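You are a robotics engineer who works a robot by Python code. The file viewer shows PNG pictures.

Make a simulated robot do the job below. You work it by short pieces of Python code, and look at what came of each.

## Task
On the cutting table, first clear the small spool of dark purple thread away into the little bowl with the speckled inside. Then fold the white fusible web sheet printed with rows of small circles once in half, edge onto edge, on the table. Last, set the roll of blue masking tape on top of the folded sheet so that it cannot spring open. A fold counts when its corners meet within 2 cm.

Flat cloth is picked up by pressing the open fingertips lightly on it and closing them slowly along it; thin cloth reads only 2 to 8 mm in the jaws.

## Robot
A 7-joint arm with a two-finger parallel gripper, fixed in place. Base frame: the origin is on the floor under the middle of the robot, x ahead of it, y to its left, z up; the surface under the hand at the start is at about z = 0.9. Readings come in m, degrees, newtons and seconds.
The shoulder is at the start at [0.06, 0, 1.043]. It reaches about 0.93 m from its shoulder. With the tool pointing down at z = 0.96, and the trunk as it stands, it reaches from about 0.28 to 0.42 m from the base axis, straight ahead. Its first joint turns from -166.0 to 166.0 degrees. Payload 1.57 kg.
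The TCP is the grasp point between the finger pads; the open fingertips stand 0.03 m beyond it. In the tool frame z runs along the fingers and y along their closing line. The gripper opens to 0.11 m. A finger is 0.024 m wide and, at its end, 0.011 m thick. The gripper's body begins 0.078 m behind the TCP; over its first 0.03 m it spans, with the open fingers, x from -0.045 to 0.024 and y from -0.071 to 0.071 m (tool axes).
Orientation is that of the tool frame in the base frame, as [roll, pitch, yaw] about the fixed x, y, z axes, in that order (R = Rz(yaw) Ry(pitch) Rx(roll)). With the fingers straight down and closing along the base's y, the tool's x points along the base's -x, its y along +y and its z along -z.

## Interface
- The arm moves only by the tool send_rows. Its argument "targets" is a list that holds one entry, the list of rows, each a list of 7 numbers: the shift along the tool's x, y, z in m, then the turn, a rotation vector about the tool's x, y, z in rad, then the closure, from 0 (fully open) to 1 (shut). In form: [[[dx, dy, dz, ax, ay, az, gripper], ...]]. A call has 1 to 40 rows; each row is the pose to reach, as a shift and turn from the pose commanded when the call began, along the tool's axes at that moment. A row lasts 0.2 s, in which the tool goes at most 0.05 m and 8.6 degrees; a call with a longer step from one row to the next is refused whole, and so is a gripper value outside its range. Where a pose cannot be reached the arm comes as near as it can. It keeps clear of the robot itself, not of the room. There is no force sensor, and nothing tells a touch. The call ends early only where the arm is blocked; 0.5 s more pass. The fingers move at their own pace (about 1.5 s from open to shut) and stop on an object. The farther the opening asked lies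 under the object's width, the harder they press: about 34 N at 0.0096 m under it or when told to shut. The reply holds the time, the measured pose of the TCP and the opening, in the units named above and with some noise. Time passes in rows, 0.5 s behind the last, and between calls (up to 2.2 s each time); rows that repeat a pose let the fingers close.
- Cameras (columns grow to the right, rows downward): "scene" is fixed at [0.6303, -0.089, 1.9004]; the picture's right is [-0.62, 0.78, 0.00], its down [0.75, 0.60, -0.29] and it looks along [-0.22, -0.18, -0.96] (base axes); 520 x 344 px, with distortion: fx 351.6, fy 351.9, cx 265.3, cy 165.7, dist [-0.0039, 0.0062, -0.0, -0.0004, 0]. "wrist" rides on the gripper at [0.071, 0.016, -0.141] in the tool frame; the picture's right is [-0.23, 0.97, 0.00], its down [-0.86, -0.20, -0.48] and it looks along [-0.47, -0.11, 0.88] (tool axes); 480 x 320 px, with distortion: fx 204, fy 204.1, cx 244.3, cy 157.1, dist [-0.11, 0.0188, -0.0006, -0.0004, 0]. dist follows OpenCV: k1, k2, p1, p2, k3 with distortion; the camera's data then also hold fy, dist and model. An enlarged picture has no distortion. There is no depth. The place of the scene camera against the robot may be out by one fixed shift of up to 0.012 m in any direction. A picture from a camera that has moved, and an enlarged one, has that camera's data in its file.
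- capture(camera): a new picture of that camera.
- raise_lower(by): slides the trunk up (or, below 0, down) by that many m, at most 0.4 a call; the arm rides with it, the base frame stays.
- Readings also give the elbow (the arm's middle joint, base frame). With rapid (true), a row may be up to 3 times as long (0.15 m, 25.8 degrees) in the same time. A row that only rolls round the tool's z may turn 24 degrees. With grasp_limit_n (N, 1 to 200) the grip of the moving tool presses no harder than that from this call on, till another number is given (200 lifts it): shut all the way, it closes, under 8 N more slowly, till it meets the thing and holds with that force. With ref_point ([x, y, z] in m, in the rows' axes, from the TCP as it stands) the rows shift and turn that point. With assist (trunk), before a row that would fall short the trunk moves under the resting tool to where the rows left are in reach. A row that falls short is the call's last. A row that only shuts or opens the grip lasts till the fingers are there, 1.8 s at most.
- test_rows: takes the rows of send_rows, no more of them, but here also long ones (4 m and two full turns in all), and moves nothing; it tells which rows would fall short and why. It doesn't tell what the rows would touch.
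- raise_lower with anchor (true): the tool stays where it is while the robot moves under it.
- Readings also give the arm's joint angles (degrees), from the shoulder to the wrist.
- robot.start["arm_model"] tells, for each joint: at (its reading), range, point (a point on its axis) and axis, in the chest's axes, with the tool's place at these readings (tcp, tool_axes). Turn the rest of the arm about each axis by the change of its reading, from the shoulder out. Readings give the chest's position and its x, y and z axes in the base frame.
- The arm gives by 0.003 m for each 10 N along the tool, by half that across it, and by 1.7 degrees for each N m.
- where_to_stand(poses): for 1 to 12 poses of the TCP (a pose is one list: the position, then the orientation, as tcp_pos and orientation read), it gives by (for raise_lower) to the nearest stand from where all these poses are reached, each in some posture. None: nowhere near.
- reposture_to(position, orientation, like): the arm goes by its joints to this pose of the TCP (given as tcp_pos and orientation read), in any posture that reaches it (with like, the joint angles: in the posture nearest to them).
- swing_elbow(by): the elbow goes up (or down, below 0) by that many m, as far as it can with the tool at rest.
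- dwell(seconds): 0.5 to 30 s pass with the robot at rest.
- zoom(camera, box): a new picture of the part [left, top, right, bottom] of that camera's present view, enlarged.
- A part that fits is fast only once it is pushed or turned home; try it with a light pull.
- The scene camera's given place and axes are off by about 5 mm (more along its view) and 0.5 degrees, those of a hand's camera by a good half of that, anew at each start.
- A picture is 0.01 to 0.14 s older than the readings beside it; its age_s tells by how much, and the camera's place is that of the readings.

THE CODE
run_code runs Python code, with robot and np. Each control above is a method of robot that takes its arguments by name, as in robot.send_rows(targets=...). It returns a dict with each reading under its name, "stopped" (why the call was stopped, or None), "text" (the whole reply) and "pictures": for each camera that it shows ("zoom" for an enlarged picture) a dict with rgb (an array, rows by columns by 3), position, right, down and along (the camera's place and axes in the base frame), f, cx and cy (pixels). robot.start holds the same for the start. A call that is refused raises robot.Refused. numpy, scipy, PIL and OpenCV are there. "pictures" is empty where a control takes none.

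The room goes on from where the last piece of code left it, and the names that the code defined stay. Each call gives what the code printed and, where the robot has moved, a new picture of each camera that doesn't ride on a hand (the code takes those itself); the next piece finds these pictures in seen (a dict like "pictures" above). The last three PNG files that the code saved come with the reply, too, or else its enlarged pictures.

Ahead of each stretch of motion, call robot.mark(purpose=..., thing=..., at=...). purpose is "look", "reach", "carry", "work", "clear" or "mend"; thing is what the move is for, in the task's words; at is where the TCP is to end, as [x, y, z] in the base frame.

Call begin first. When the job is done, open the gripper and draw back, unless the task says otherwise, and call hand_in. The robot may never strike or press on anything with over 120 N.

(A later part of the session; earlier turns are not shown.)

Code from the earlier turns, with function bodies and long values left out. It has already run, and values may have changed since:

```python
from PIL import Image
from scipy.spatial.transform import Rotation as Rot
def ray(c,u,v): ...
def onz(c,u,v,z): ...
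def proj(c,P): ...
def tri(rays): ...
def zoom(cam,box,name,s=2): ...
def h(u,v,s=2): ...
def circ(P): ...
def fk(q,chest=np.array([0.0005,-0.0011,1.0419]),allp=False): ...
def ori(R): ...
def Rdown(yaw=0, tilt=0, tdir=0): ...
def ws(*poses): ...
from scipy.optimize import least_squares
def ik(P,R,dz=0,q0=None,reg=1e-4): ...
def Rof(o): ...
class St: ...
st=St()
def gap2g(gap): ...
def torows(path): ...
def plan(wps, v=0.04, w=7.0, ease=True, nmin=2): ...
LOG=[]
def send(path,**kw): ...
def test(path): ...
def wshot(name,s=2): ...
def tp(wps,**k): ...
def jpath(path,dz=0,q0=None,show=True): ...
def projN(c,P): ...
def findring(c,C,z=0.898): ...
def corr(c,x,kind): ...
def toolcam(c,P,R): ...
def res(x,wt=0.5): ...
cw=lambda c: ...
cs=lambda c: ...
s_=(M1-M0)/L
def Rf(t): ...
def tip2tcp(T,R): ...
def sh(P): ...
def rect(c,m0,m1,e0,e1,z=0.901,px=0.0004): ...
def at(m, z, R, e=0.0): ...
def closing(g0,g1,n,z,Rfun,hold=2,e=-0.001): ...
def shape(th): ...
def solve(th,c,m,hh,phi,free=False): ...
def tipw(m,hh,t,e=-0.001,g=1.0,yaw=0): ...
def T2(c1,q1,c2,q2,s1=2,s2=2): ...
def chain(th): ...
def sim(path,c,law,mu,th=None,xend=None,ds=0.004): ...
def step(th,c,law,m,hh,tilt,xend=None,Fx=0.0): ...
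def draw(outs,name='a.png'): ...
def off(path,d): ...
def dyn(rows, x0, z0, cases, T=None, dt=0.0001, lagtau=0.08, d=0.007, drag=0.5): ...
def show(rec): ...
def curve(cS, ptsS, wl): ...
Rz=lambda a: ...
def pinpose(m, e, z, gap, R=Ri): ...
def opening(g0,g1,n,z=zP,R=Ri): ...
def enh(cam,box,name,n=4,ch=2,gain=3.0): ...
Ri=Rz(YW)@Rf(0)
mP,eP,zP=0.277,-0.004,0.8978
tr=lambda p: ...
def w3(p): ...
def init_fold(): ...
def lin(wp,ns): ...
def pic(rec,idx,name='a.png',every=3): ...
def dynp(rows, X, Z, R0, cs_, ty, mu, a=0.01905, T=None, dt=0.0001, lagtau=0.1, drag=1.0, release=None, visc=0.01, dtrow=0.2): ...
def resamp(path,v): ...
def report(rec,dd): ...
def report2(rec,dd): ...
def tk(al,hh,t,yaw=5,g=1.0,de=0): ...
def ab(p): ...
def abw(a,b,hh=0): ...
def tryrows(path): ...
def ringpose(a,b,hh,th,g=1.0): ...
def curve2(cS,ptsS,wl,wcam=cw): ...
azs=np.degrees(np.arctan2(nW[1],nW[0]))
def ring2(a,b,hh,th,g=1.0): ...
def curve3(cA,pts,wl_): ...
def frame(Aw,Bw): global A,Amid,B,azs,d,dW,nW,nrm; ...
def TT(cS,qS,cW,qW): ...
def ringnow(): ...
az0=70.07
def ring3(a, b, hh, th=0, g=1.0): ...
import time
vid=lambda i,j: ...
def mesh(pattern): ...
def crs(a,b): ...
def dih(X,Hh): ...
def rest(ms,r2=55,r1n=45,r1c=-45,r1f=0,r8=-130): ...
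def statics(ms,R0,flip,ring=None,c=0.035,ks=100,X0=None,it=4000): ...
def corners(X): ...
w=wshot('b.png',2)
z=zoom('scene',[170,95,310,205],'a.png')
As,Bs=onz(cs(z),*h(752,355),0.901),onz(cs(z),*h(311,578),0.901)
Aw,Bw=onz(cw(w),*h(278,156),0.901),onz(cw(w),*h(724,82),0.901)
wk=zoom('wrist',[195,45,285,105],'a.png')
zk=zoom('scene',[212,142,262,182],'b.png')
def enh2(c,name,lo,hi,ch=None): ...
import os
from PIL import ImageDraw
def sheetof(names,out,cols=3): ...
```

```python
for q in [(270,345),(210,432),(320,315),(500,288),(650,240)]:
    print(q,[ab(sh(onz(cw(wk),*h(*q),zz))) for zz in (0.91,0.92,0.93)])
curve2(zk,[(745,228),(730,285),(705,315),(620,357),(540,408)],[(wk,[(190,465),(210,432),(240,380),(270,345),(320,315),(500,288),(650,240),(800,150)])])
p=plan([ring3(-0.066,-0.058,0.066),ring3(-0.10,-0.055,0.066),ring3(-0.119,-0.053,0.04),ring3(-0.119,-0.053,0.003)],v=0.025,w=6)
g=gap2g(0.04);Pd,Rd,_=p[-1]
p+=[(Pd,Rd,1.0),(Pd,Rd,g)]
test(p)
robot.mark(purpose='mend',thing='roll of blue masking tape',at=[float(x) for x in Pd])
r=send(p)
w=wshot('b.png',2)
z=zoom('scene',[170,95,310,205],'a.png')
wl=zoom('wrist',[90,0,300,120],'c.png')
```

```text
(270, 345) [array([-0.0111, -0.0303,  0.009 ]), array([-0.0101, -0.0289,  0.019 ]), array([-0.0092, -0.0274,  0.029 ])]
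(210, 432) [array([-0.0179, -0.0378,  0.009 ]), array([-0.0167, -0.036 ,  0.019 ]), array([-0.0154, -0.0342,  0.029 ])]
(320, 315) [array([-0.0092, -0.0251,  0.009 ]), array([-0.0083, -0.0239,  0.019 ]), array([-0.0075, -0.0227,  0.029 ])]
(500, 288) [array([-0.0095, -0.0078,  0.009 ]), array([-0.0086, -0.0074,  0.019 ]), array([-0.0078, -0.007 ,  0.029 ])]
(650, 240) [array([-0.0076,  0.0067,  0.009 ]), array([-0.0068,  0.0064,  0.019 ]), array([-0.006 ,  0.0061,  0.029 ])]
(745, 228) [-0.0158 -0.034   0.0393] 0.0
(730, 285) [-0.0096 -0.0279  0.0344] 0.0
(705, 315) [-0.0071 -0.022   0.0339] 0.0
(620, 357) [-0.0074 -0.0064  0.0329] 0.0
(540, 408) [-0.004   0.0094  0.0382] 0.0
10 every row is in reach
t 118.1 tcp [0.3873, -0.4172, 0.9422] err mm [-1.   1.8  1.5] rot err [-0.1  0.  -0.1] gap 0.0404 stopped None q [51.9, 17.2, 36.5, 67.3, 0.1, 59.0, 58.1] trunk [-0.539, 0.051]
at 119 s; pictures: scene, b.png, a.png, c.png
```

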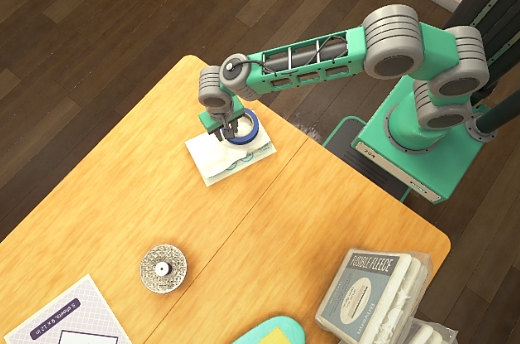

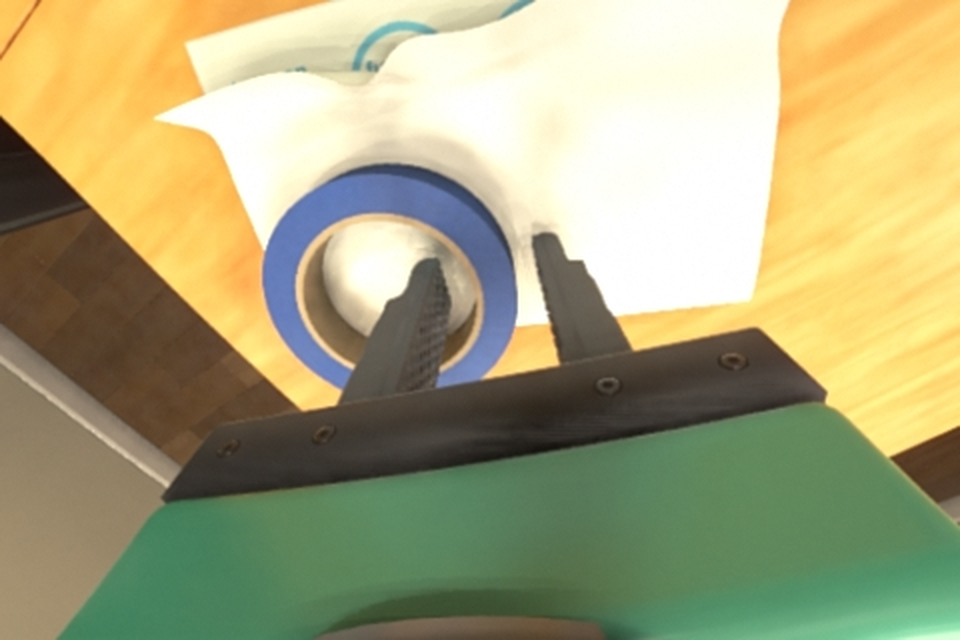

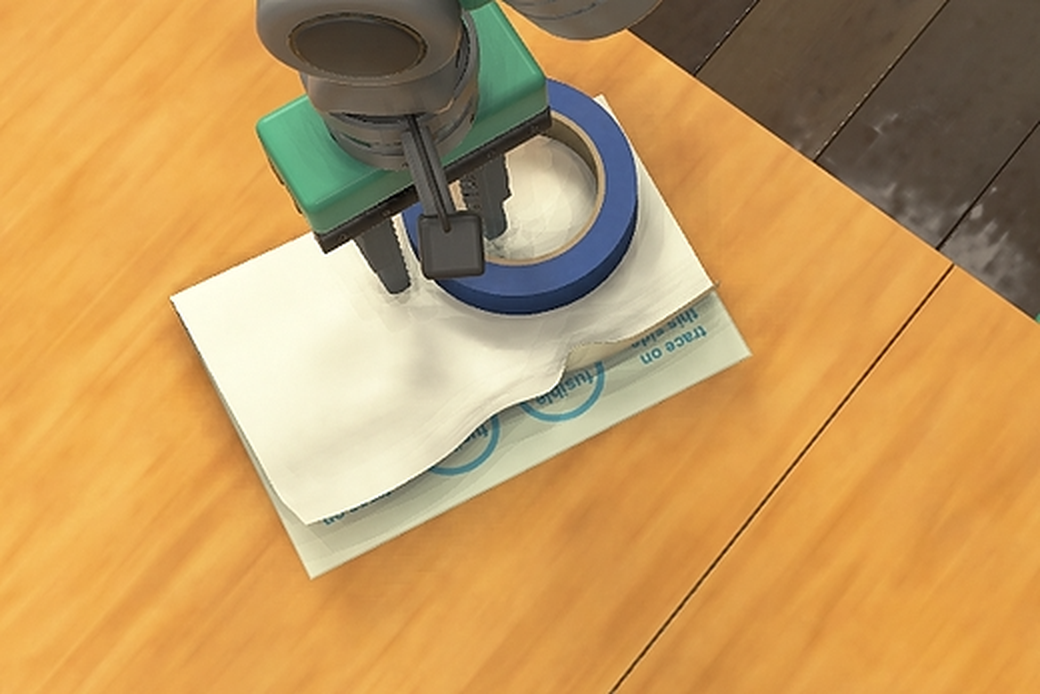

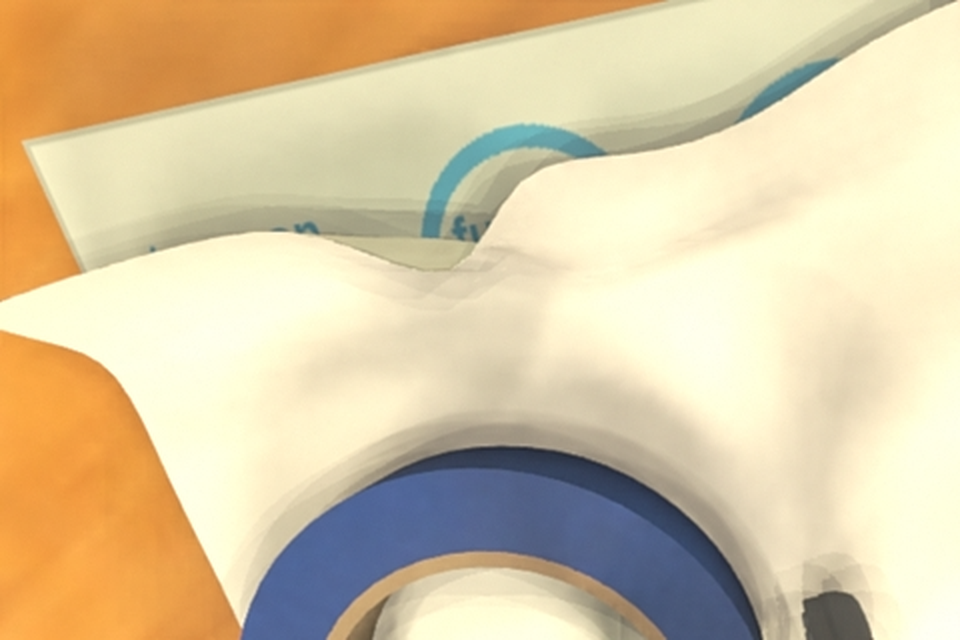

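```python
As,Bs=onz(cs(z),*h(752,355),0.901),onz(cs(z),*h(311,578),0.901)
print(ab(sh(As)),ab(sh(Bs)),ab(sh(onz(cw(wl),*h(23,141),0.901))))
print('fold far',TT(z,(170,298),w,(751,300))[1],ab(sh(TT(z,(170,298),w,(751,300))[0])),'near',[ab(sh(onz(cs(z),*h(603,96),zz))) for zz in (0.901,0.906,0.911)])
P,e=TT(z,(718,284),w,(153,118));print('D',ab(sh(P)),e)
print('C',[ab(sh(onz(cs(z),*h(306,524),zz))) for zz in (0.92,0.93,0.94)])
zk=zoom('scene',[222,132,282,172],'a.png')
zs0=zoom('scene',[178,130,238,190],'b.png')
curve2(z,[(690,303),(650,328),(610,342),(572,345),(562,365),(553,390),(530,399),(500,411),(470,437)],[(wl,[(0,300),(85,271),(180,245),(270,231),(320,237),(380,260),(430,271),(465,262),(485,232),(520,182),(560,162),(620,156),(700,138),(780,95),(860,45),(960,0)])])
```

```text
[-0.0022 -0.1147  0.    ] [-0.      0.1151  0.    ] [ 0.001  -0.1151  0.    ]
fold far 0.0012 [-0.1503  0.1172  0.0074] near [array([-0.1538, -0.1129,  0.    ]), array([-0.1516, -0.1119,  0.005 ]), array([-0.1494, -0.111 ,  0.01  ])]
D [-0.0275 -0.109   0.0419] 0.0001
C [array([-0.0184,  0.1058,  0.019 ]), array([-0.0153,  0.1055,  0.029 ]), array([-0.0122,  0.1052,  0.039 ])]
(690, 303) [-0.0256 -0.0936  0.0408] 0.0
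(650, 328) [-0.0239 -0.0722  0.0389] 0.0001
(610, 342) [-0.0261 -0.0529  0.0391] 0.0
(572, 345) [-0.0328 -0.037   0.0391] 0.0
(562, 365) [-0.0283 -0.0294  0.0331] 0.0001
(553, 390) [-0.0217 -0.0211  0.0259] 0.0
(530, 399) [-0.022  -0.0095  0.0282] 0.0001
(500, 411) [-0.022   0.0054  0.0319] 0.0001
(470, 437) [-0.0171  0.0228  0.0321] 0.0001
at 119 s; pictures: a.png, b.png
```

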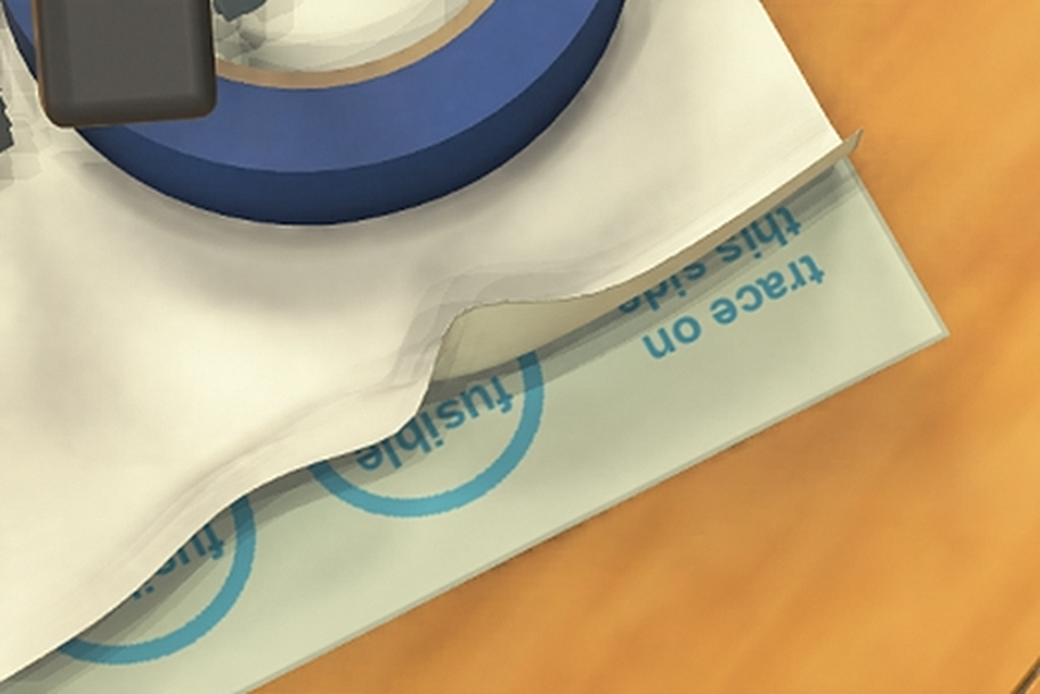

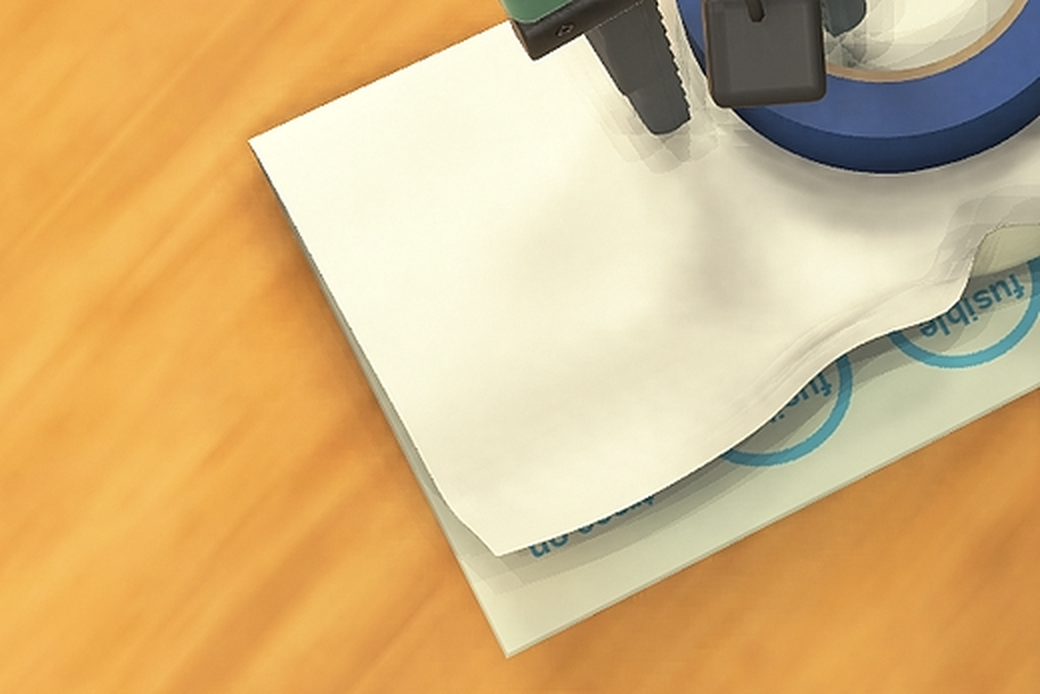

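```python
def fing(a,b,hh,gap,azv=None):
    R=Rdown((azs if azv is None else azv)-180,0,0)
    return (abw(a,b,hh)-R[:,2]*0.03,R,gap2g(gap))
print(ab(sh(st.P)))
p=[fing(-0.116,-0.006,0.016,0.04,az0),fing(-0.114,-0.008,0.036,0.04,az0-0.5),fing(-0.095,-0.018,0.05,0.04,az0-2),fing(-0.064,-0.031,0.05,0.04,az0-3.5),
   fing(-0.047,-0.034,0.042,0.04),fing(-0.038,-0.034,0.028,0.044),fing(-0.028,-0.034,0.016,0.048),fing(-0.018,-0.034,0.007,0.052),fing(-0.012,-0.034,0.001,0.056),fing(-0.011,-0.034,-0.002,0.06)]
p+=[fing(-0.011,-0.034,-0.002,gp) for gp in (0.066,0.072,0.078,0.084,0.09,0.096)]
test(p)
robot.mark(purpose='mend',thing='white fusible web sheet',at=[float(x) for x in p[-1][0]])
r=send(p)
w=wshot('b.png',2)
z=zoom('scene',[170,95,310,205],'a.png')
wl=zoom('wrist',[150,70,330,170],'c.png')
```

```text
[-0.1154 -0.0059  0.0397]
16 every row is in reach
t 121.9 tcp [0.4058, -0.3112, 0.9306] err mm [0.2 1.  1.6] rot err [-0. -0.  0.] gap 0.0953 stopped None q [42.1, 4.2, 41.5, 81.9, 0.0, 52.4, 72.0] trunk [-0.539, 0.051]
at 122 s; pictures: scene, b.png, a.png, c.png
```

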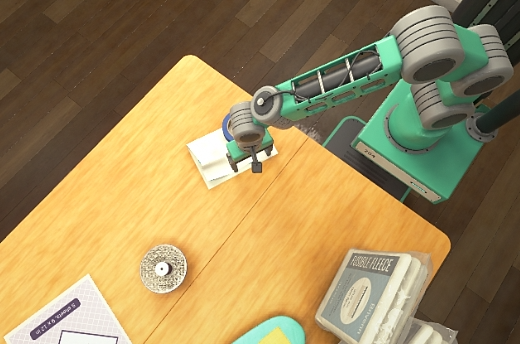

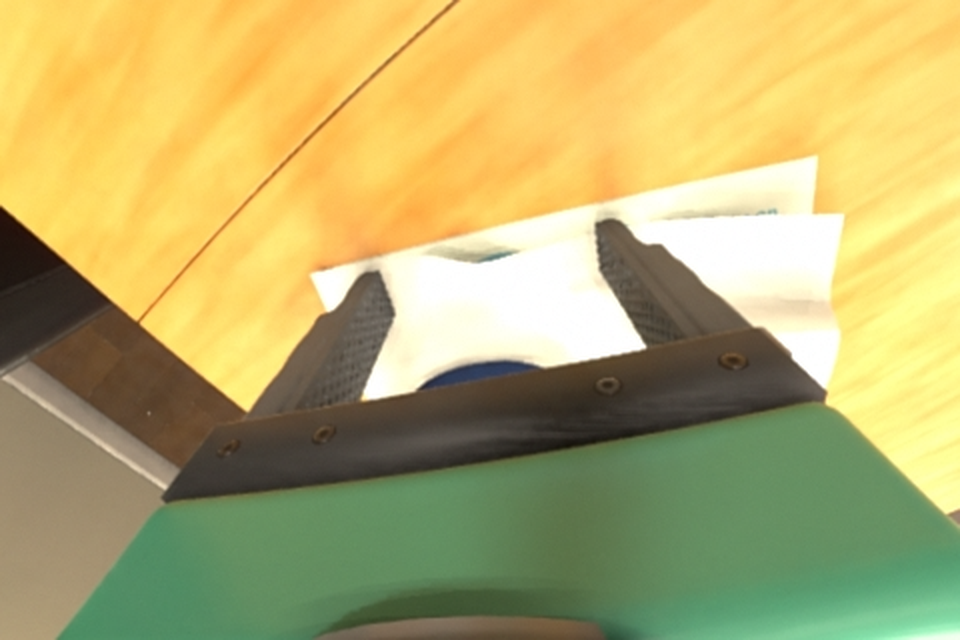

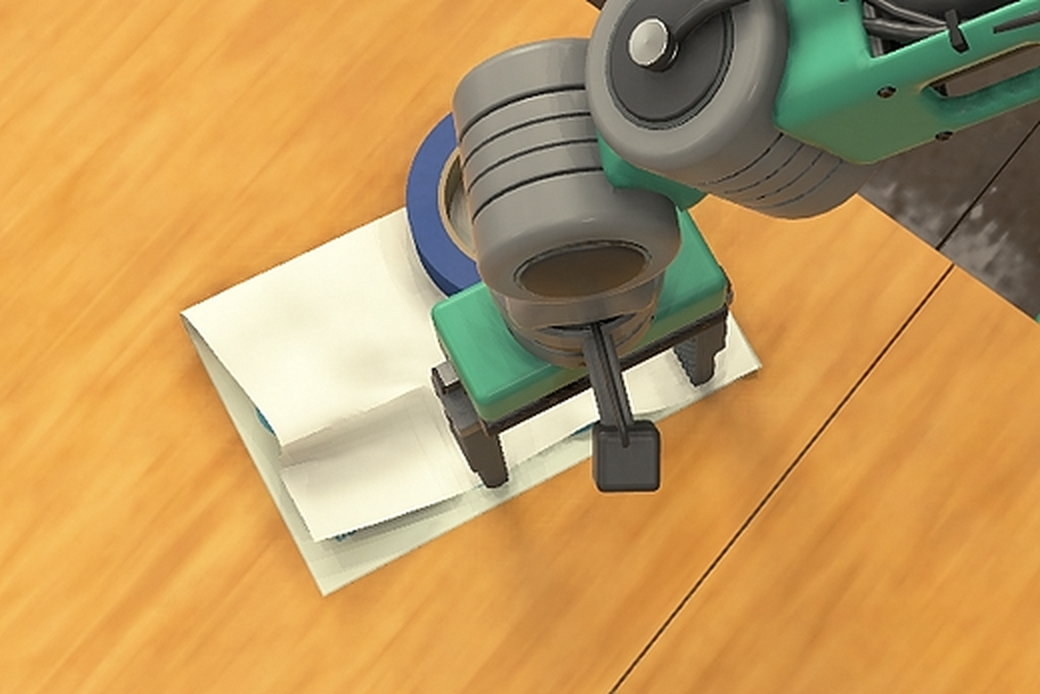

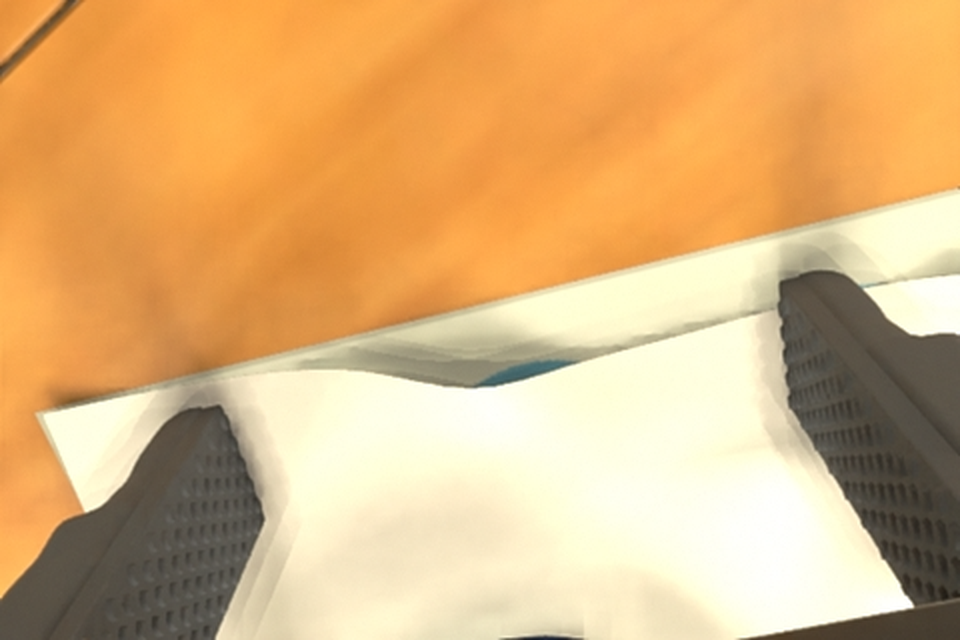

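```python
As,Bs=onz(cs(z),*h(762,368),0.901),onz(cs(z),*h(325,597),0.901)
Aw,Bw=onz(cw(w),*h(310,273),0.901),onz(cw(w),*h(818,155),0.901)
print(ab(sh(As)),ab(sh(Aw)),ab(sh(Bs)),ab(sh(Bw)))
frame((As+Aw)/2,Bs)
P,e=TT(z,(314,541),w,(845,213));print('C',ab(sh(P)),e)
curve2(z,[(298,505),(281,470),(282,450),(270,425),(250,400)],[(w,[(845,213),(838,255),(830,297),(836,315),(840,335),(832,365),(824,395)])])
print('fold far',[ab(sh(onz(cs(z),*h(181,313),zz))) for zz in (0.901,0.911,0.921)])
for q in [(230,376),(340,369),(420,381),(475,388),(580,357),(690,328),(775,309),(870,285),(955,273)]: print(q,ab(sh(onz(cw(wl),*h(*q),0.905))))
print('tcp',ab(sh(LOG[-1]['tcp_pos'])))
wk=zoom('wrist',[190,110,330,200],'a.png')
enh2(wk,'a.png',200,255,2)
zs0=zoom('scene',[190,135,250,185],'b.png')
wr=zoom('wrist',[320,70,440,200],'c.png')
```

```text
[ 0.0057 -0.1158  0.    ] [ 0.0073 -0.1142  0.    ] [0.011  0.1131 0.    ] [0.0114 0.1124 0.    ]
A [ 0.158  -0.0851  0.901 ] B [0.1225 0.1403 0.901 ] len 0.2281815365097191 azs 66.88814462806063
C [-0.017   0.1064  0.027 ] 0.0009
(298, 505) [-0.0364  0.1052  0.0276] 0.0002
(281, 470) [-0.054   0.1048  0.0293] 0.0
(282, 450) [-0.0584  0.1001  0.0407] 0.0001
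(270, 425) [-0.0712  0.0998  0.0416] 0.0
(250, 400) [-0.0875  0.1026  0.0377] 0.0
fold far [array([-0.1565,  0.1136,  0.    ]), array([-0.1522,  0.1132,  0.01  ]), array([-0.1479,  0.1129,  0.02  ])]
(230, 376) [-0.0003 -0.0762  0.004 ]
(340, 369) [-0.0036 -0.0578  0.004 ]
(420, 381) [-0.0089 -0.0454  0.004 ]
(475, 388) [-0.0124 -0.0367  0.004 ]
(580, 357) [-0.0113 -0.0183  0.004 ]
(690, 328) [-0.0108  0.0003  0.004 ]
(775, 309) [-0.0109  0.0141  0.004 ]
(870, 285) [-0.0107  0.0294  0.004 ]
(955, 273) [-0.012   0.0427  0.004 ]
tcp [-0.0181 -0.0337  0.0296]
at 122 s; pictures: a.png, b.png, c.png
```

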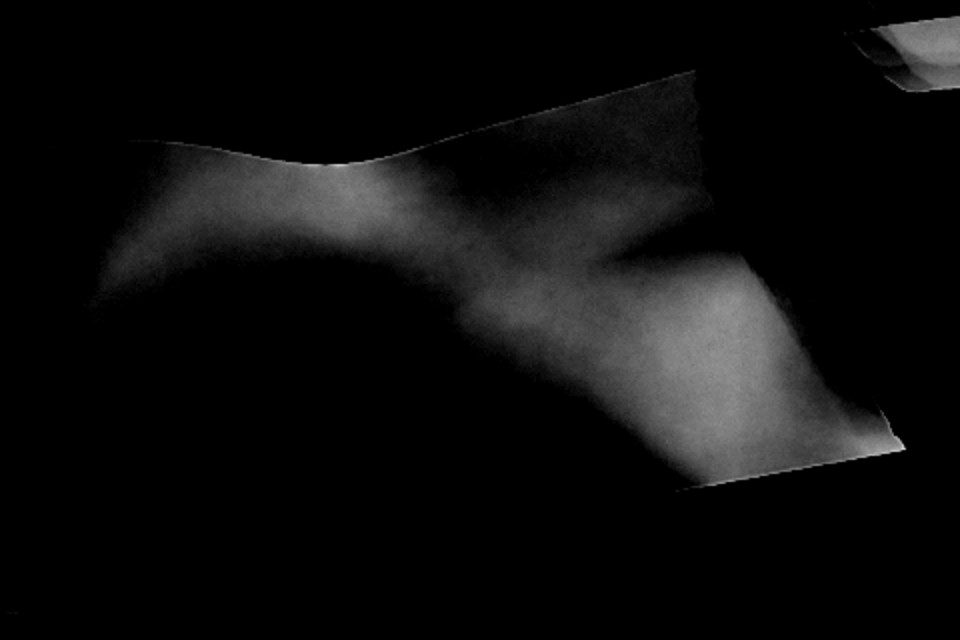

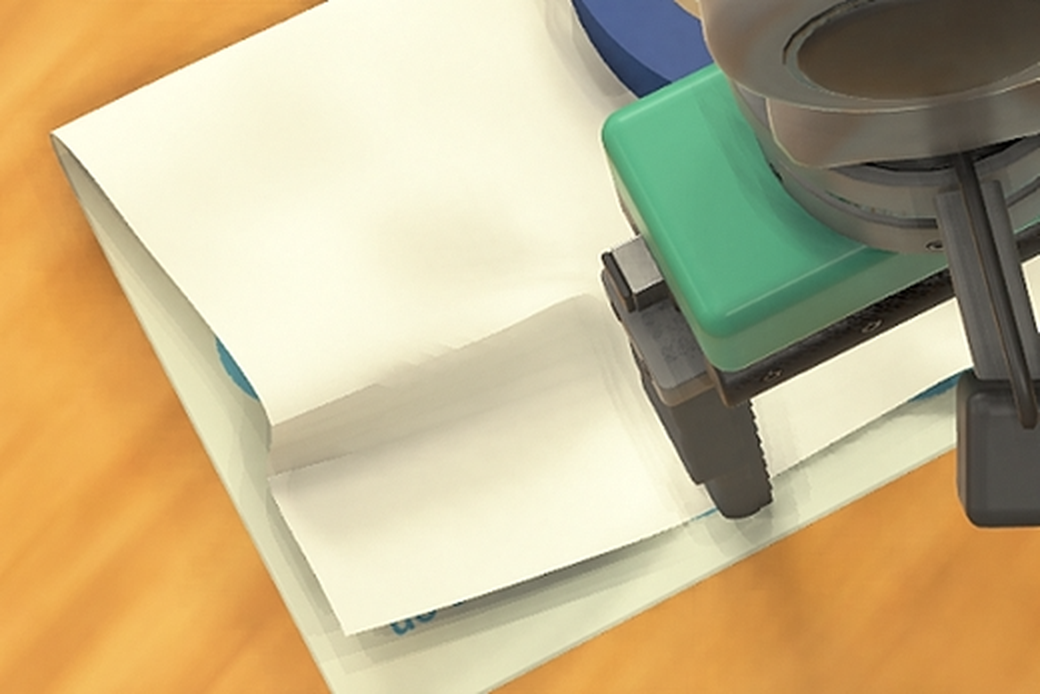

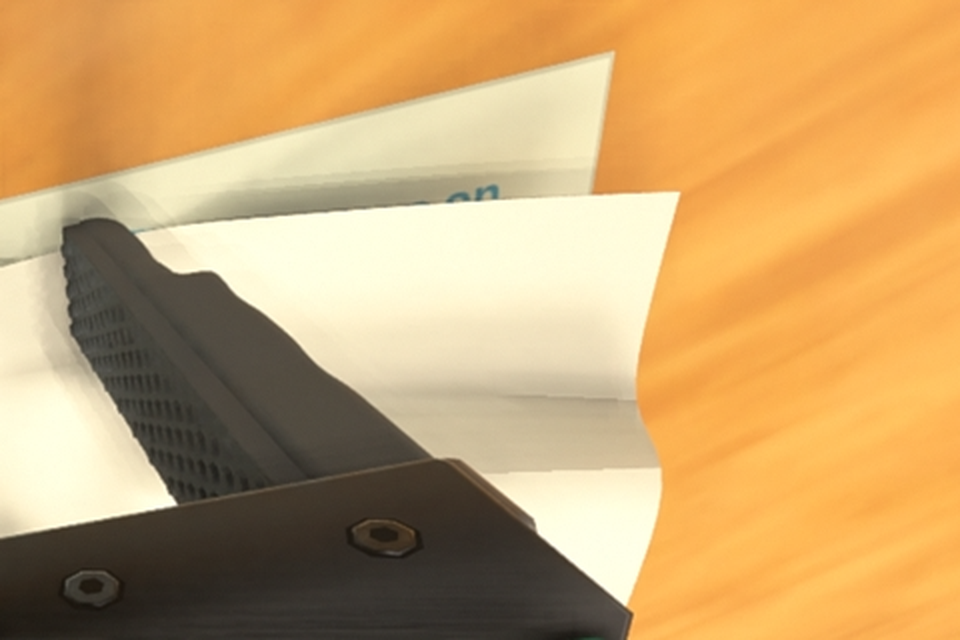

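```python
a0,b0,_=ab(sh(st.P))
az1=65.75
p=[fing(a0,b0,0.008,0.096,az1),fing(a0,b0,0.03,0.088,az1),fing(a0-0.006,b0+0.006,0.052,0.075,az1),fing(-0.04,-0.02,0.062,0.06,az1),fing(-0.046,-0.016,0.063,0.05,az1)]
robot.mark(purpose='clear',thing='white fusible web sheet',at=[float(x) for x in p[-1][0]])
r=send(p)
w=wshot('b.png',2)
z=zoom('scene',[170,95,310,205],'a.png')
wl=zoom('wrist',[130,40,390,190],'c.png')
```

```text
t 123.3 tcp [0.4118, -0.3449, 0.994] err mm [ 0.7 -1.1  0. ] rot err [0.2 0.1 0.4] gap 0.0497 stopped None q [44.5, 6.3, 35.9, 75.7, -0.3, 62.3, 69.7] trunk [-0.539, 0.051]
at 124 s; pictures: scene, b.png, a.png, c.png
```

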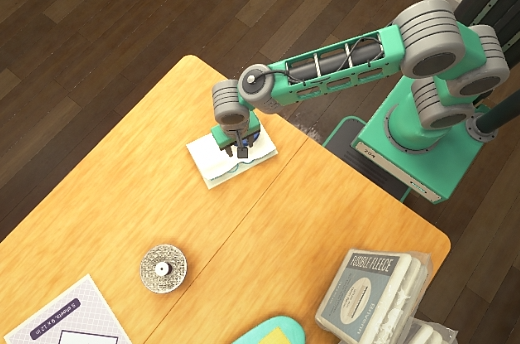

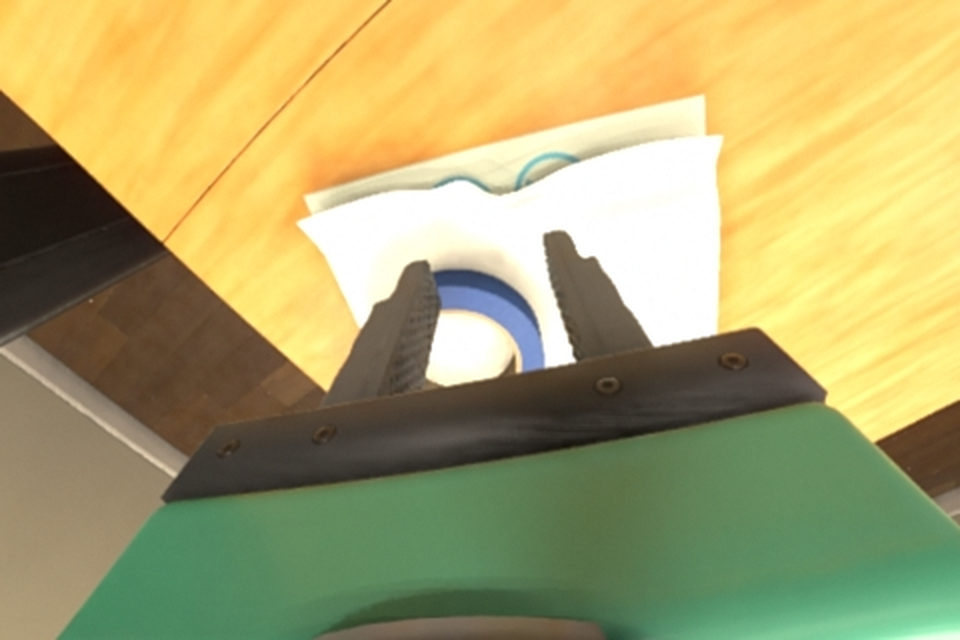

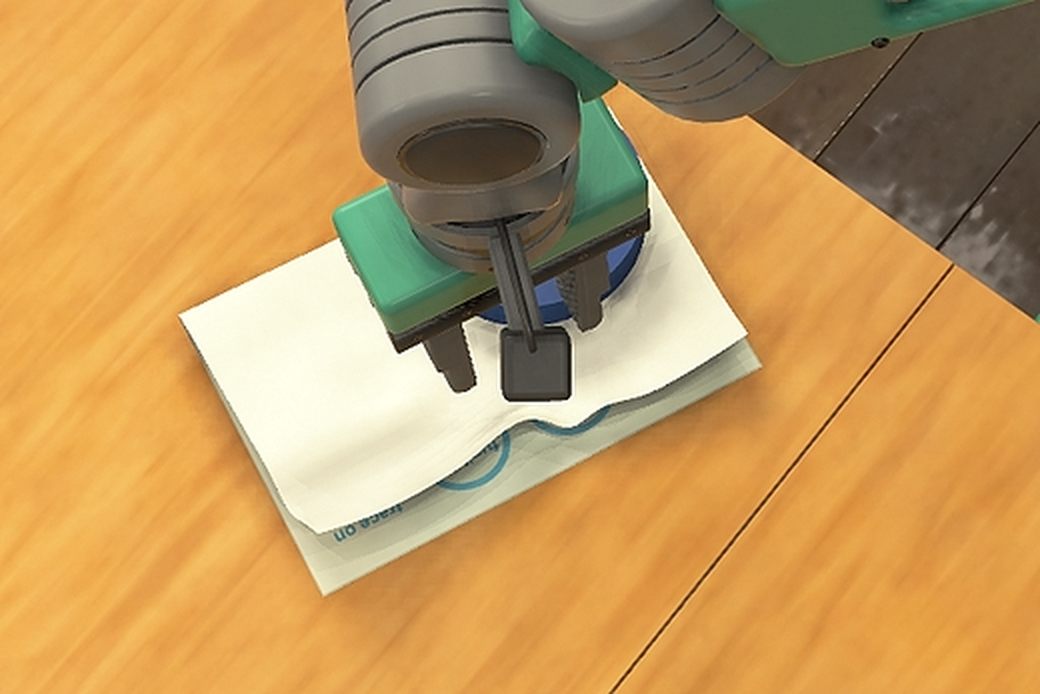

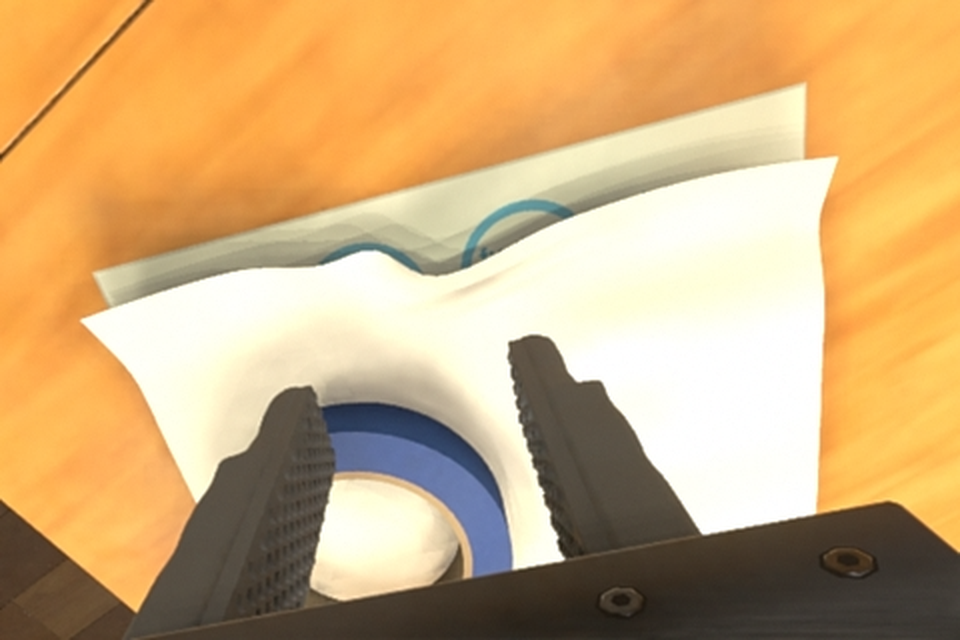

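```python
for n,a_,b_ in [('C',(319,535),(723,135)),('D',(748,333),(297,222))]:
    P,e=TT(z,a_,w,b_);print(n,ab(sh(P)),e)
print('A',ab(sh(onz(cs(z),*h(762,368),0.901))),'B',ab(sh(onz(cs(z),*h(325,597),0.901))))
wk=zoom('wrist',[205,70,305,130],'a.png')
zk=zoom('scene',[215,145,265,185],'b.png')
zs0=zoom('scene',[185,130,245,195],'c.png')
curve2(z,[(700,367),(660,391),(615,402),(590,417),(570,428),(545,423),(525,419),(500,435),(470,460),(430,488),(380,512)],[(wl,[(81,320),(160,293),(240,270),(320,264),(350,254),(375,251),(400,263),(430,276),(465,270),(520,240),(580,210),(660,185),(750,168),(838,156)])])
print('far side')
curve2(z,[(300,519),(285,503),(268,470),(245,425),(215,370)],[(wl,[(838,156),(826,190),(820,225),(823,270),(824,310),(821,420),(817,510)])])
```

```text
C [-0.0148  0.1026  0.04  ] 0.0006
D [-0.0086 -0.1108  0.0302] 0.0018
A [-0.0008 -0.1149  0.    ] B [0.     0.1141 0.    ]
(700, 367) [-0.0054 -0.0838  0.0332] 0.0001
(660, 391) [-0.0053 -0.063   0.0293] 0.0001
(615, 402) [-0.0052 -0.0402  0.0473] 0.0
(590, 417) [-0.0081 -0.0286  0.0345] 0.0001
(570, 428) [-0.0109 -0.0193  0.0239] 0.0
(545, 423) [-0.0172 -0.01    0.028 ] 0.0
(525, 419) [-0.0158 -0.0008  0.0522] 0.0
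(500, 435) [-0.0134  0.0126  0.0558] 0.0
(470, 460) [-0.0093  0.0294  0.0565] 0.0
(430, 488) [-0.009   0.0503  0.0476] 0.0
(380, 512) [-0.01    0.0745  0.0468] 0.0
far side
(300, 519) [-0.0315  0.1074  0.0226] 0.0
(285, 503) [-0.0434  0.1103  0.0171] 0.0001
(268, 470) [-0.0602  0.1103  0.0194] 0.0
(245, 425) [-0.0847  0.1102  0.0198] 0.0001
(215, 370) [-0.1159  0.1111  0.0174] 0.0002
at 124 s; pictures: a.png, b.png, c.png
```

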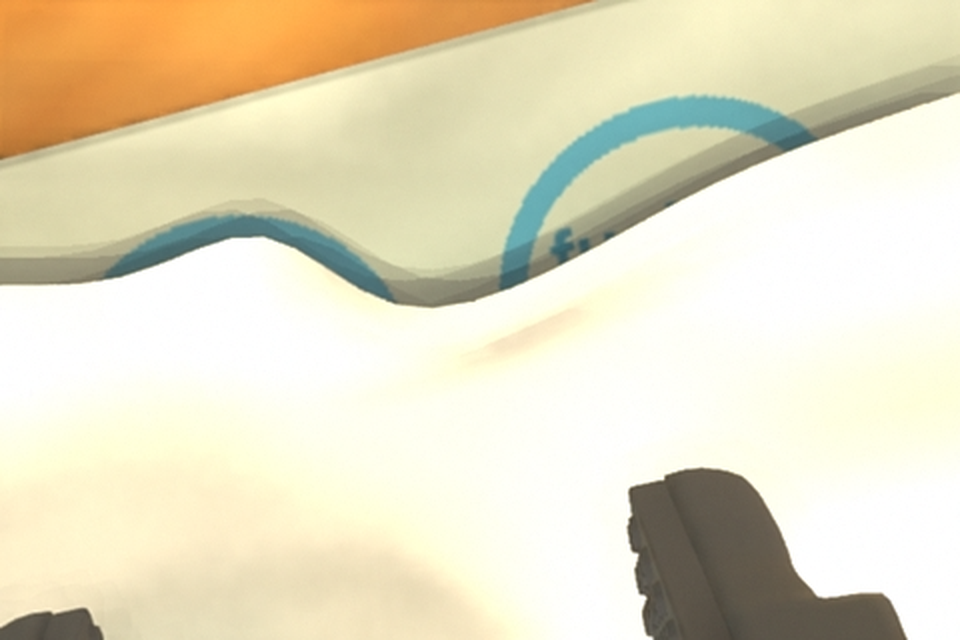

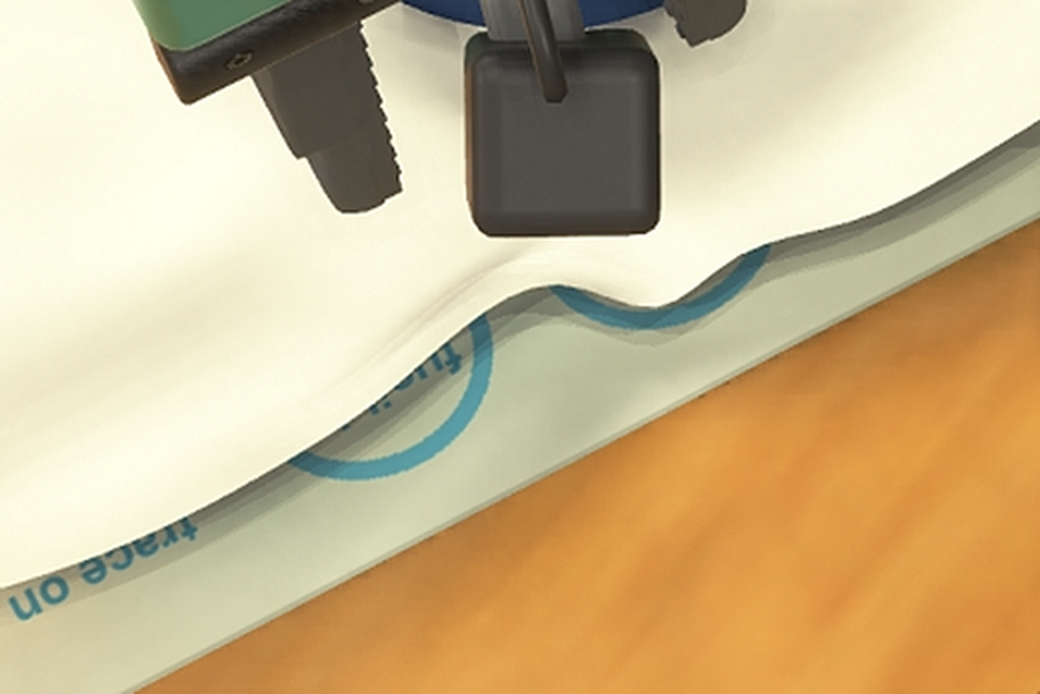

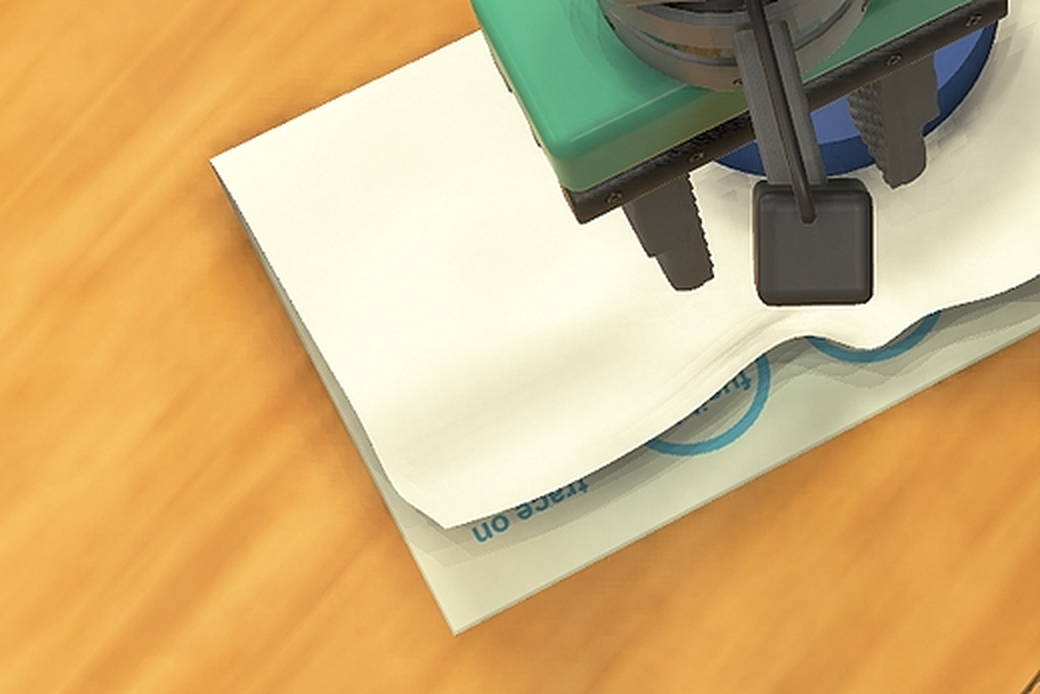

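```python
wk=zoom('wrist',[190,120,290,200],'a.png')
t0=time.time()
for pat in (0,2):
    ms=mesh(pat)
    for r1n,r1c,r1f in ((30,0,20),(45,-30,0)):
        R0=rest(ms,r2=60,r1n=r1n,r1c=r1c,r1f=r1f)
        for ring in (None,(-0.045,-0.025),(-0.045,-0.008),(-0.035,-0.008),(-0.055,-0.008),(-0.045,0.008)):
            X,s=statics(ms,R0,False,ring,c=0.04,ks=30,it=2500);print(pat,(r1n,r1c,r1f),ring,corners(X))
print(time.time()-t0)
```

```text
0 (30, 0, 20) None D [-0.021 -0.001  0.035] 0.040  C [-0.017 -0.001  0.033] 0.037
0 (30, 0, 20) (-0.045, -0.025) D [-0.002 -0.001  0.012] 0.012  C [-0.002 -0.001  0.011] 0.011
0 (30, 0, 20) (-0.045, -0.008) D [-0.004 -0.     0.016] 0.016  C [-0.001 -0.001  0.009] 0.009
0 (30, 0, 20) (-0.035, -0.008) D [-0.004 -0.     0.016] 0.016  C [-0.001 -0.001  0.006] 0.006
0 (30, 0, 20) (-0.055, -0.008) D [-0.005 -0.     0.019] 0.020  C [-0.001 -0.002  0.01 ] 0.011
0 (30, 0, 20) (-0.045, 0.008) D [-0.005 -0.     0.019] 0.019  C [-0.    -0.002  0.006] 0.006
0 (45, -30, 0) None D [-0.019 -0.001  0.034] 0.039  C [-0.011 -0.001  0.029] 0.031
0 (45, -30, 0) (-0.045, -0.025) D [-0.003 -0.     0.013] 0.013  C [-0.001 -0.001  0.009] 0.009
0 (45, -30, 0) (-0.045, -0.008) D [-0.004 -0.     0.018] 0.018  C [-0.    -0.001  0.007] 0.007
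0 (45, -30, 0) (-0.035, -0.008) D [-0.004 -0.     0.018] 0.018  C [-0.    -0.001  0.005] 0.006
0 (45, -30, 0) (-0.055, -0.008) D [-0.005 -0.     0.02 ] 0.021  C [-0.    -0.002  0.007] 0.007
0 (45, -30, 0) (-0.045, 0.008) D [-0.005 -0.     0.02 ] 0.020  C [-0.    -0.002  0.004] 0.005
2 (30, 0, 20) None D [-0.019  0.     0.034] 0.039  C [-0.019  0.     0.034] 0.039
2 (30, 0, 20) (-0.045, -0.025) D [-0.001  0.     0.008] 0.008  C [-0.004 -0.     0.017] 0.017
2 (30, 0, 20) (-0.045, -0.008) D [-0.002  0.001  0.012] 0.012  C [-0.003 -0.     0.014] 0.015
2 (30, 0, 20) (-0.035, -0.008) D [-0.002  0.001  0.012] 0.012  C [-0.002 -0.     0.012] 0.012
2 (30, 0, 20) (-0.055, -0.008) D [-0.003  0.001  0.015] 0.015  C [-0.003 -0.     0.016] 0.016
2 (30, 0, 20) (-0.045, 0.008) D [-0.003  0.     0.015] 0.015  C [-0.002 -0.001  0.012] 0.012
2 (45, -30, 0) None D [-0.017  0.     0.033] 0.037  C [-0.013 -0.     0.03 ] 0.033
2 (45, -30, 0) (-0.045, -0.025) D [-0.001  0.001  0.009] 0.009  C [-0.002 -0.     0.014] 0.014
2 (45, -30, 0) (-0.045, -0.008) D [-0.002  0.001  0.013] 0.013  C [-0.002 -0.     0.011] 0.011
2 (45, -30, 0) (-0.035, -0.008) D [-0.002  0.001  0.012] 0.013  C [-0.002 -0.     0.01 ] 0.010
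2 (45, -30, 0) (-0.055, -0.008) D [-0.003  0.001  0.016] 0.016  C [-0.002 -0.     0.011] 0.011
2 (45, -30, 0) (-0.045, 0.008) D [-0.003  0.001  0.015] 0.015  C [-0.001 -0.     0.009] 0.009
25.053483486175537
at 124 s; pictures: a.png
```

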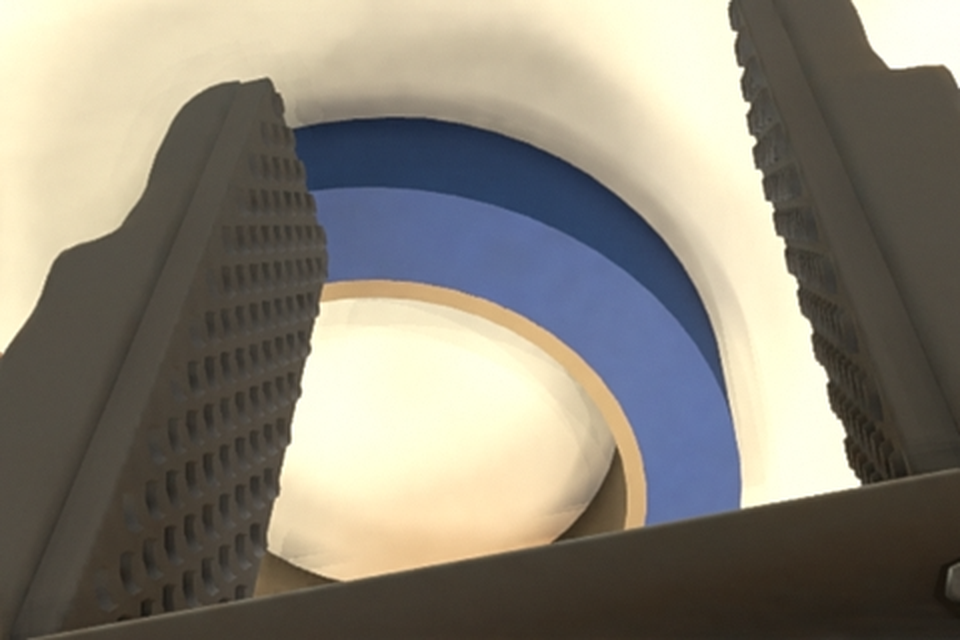

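```python
Ro=[(315,190),(400,188),(500,208),(600,257),(680,330),(725,410),(741,500)]
Rin=[(325,301),(400,298),(480,315),(550,355),(600,410),(624,480),(626,525)]
def fitfix(P,r0):
    P=np.array([ab(sh(p))[:2] for p in P]);s=least_squares(lambda c:np.linalg.norm(P-c,axis=1)-r0,[-0.119,-0.05]);return np.round(s.x,4),round(float(np.std(s.fun)),5)
for zz in (0.926,0.928,0.930):
    print(zz,fitfix([onz(cw(wk),*h(*q),zz) for q in Ro],0.0565),fitfix([onz(cw(wk),*h(*q),zz) for q in Rin],0.038))
for zz in (0.903,0.906,0.91):
    print('bottom',zz,fitfix([onz(cw(wk),*h(*q),zz) for q in [(300,128),(400,117),(500,132),(600,182),(680,270),(718,360)]],0.0565))
for q in [(612,460),(585,512),(552,542),(345,581),(275,553)]: print(q,[ab(sh(onz(cw(wk),*h(*q),zz))) for zz in (0.904,0.91,0.916)])
```

```text
0.926 (array([-0.1194, -0.0561]), 8e-05) (array([-0.1187, -0.0553]), 0.00011)
0.928 (array([-0.1184, -0.056 ]), 5e-05) (array([-0.1176, -0.0551]), 0.00014)
0.93 (array([-0.1174, -0.056 ]), 0.00012) (array([-0.1165, -0.0549]), 0.00017)
bottom 0.903 (array([-0.1178, -0.0558]), 0.0004)
bottom 0.906 (array([-0.1167, -0.0557]), 0.0005)
bottom 0.91 (array([-0.115 , -0.0554]), 0.00058)
(612, 460) [array([-0.1331, -0.021 ,  0.003 ]), array([-0.1291, -0.0204,  0.009 ]), array([-0.125 , -0.0197,  0.015 ])]
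(585, 512) [array([-0.1427, -0.028 ,  0.003 ]), array([-0.1384, -0.0272,  0.009 ]), array([-0.1341, -0.0263,  0.015 ])]
(552, 542) [array([-0.1476, -0.0351,  0.003 ]), array([-0.1432, -0.0341,  0.009 ]), array([-0.1388, -0.0331,  0.015 ])]
(345, 581) [array([-0.1473, -0.0734,  0.003 ]), array([-0.1429, -0.0714,  0.009 ]), array([-0.1385, -0.0694,  0.015 ])]
(275, 553) [array([-0.1384, -0.0837,  0.003 ]), array([-0.1342, -0.0814,  0.009 ]), array([-0.1301, -0.0792,  0.015 ])]
at 124 s; pictures: none, as the robot has not moved
```

```python
def intool(c,q,x=0.012):
    o,dd=ray(cw(c),*h(*q));P=np.array(LOG[-1]['tcp_pos']);R=Rof(LOG[-1]['orientation']);o=R.T@(o-P);dd=R.T@dd
    return np.round(o+dd*(x-o[0])/dd[0],4)
for q in [(268,78),(235,83),(200,97),(170,130),(148,190),(125,225),(65,250),(48,280),(25,330),(0,360)]:
    print(q,intool(wk,q),intool(wk,q,0.009))
print(LOG[-1]['finger_gap'])
```

```text
(268, 78) [ 0.012  -0.0272  0.0333] [ 0.009  -0.0295  0.0424]
(235, 83) [ 0.012  -0.0313  0.0341] [ 0.009  -0.0338  0.0433]
(200, 97) [ 0.012  -0.0351  0.0319] [ 0.009  -0.0378  0.041 ]
(170, 130) [ 0.012  -0.0369  0.0231] [ 0.009  -0.0397  0.0317]
(148, 190) [ 0.012  -0.0359  0.0067] [ 0.009  -0.0387  0.0145]
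(125, 225) [ 0.012  -0.0365 -0.0011] [ 0.009  -0.0393  0.0063]
(65, 250) [ 0.012  -0.0419 -0.0041] [ 0.009  -0.045   0.0031]
(48, 280) [ 0.012  -0.0419 -0.0102] [ 0.009  -0.045  -0.0033]
(25, 330) [ 0.012  -0.0414 -0.0198] [ 0.009  -0.0444 -0.0134]
(0, 360) [ 0.012  -0.0422 -0.0246] [ 0.009  -0.0453 -0.0184]
0.0497
at 124 s; pictures: none, as the robot has not moved
```

```python
def stroke(c0,ang,travel,zpin=-0.0025,tilt=3.5):
    uu=np.array([np.cos(np.radians(ang)),np.sin(np.radians(ang))]);azu=azs-ang
    R=Rdown(azu-90,tilt,azu);pin=np.array(c0)+0.019*uu
    def pose(hh,gap): return abw(pin[0],pin[1],hh)-R@np.array([0,-gap/2,0.03])
    gs=np.linspace(0,travel+0.006,8)
    op=[(pose(zpin,gs[i-1]),R,gap2g(gs[i])) for i in range(1,len(gs))]+[(pose(zpin,gs[-1]),R,gap2g(gs[-1]))]
    return R,pose,op
R1,pose1,op1=stroke((-0.118,-0.0555),26,0.043)
p=plan([(pose1(0.045,0),Rot.from_matrix(R1).as_matrix(),1.0),(pose1(0.008,0),R1,1.0)],v=0.02,w=8)+[(pose1(0.001,0),R1,1.0),(pose1(-0.0025,0),R1,1.0)]+op1
test(p)
robot.mark(purpose='carry',thing='roll of blue masking tape',at=[float(x) for x in p[-1][0]])
r=send(p)
w=wshot('b.png',2)
z=zoom('scene',[170,95,310,205],'a.png')
```

```text
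22 every row is in reach
t 128.6 tcp [0.3771, -0.3691, 0.9321] err mm [-0.9 -1.8  2.2] rot err [-0.4  0.2  0.1] gap 0.0491 stopped None q [51.6, 8.5, 39.4, 77.4, -5.3, 54.5, 1.7] trunk [-0.539, 0.051]
at 129 s; pictures: scene, b.png, a.png
```

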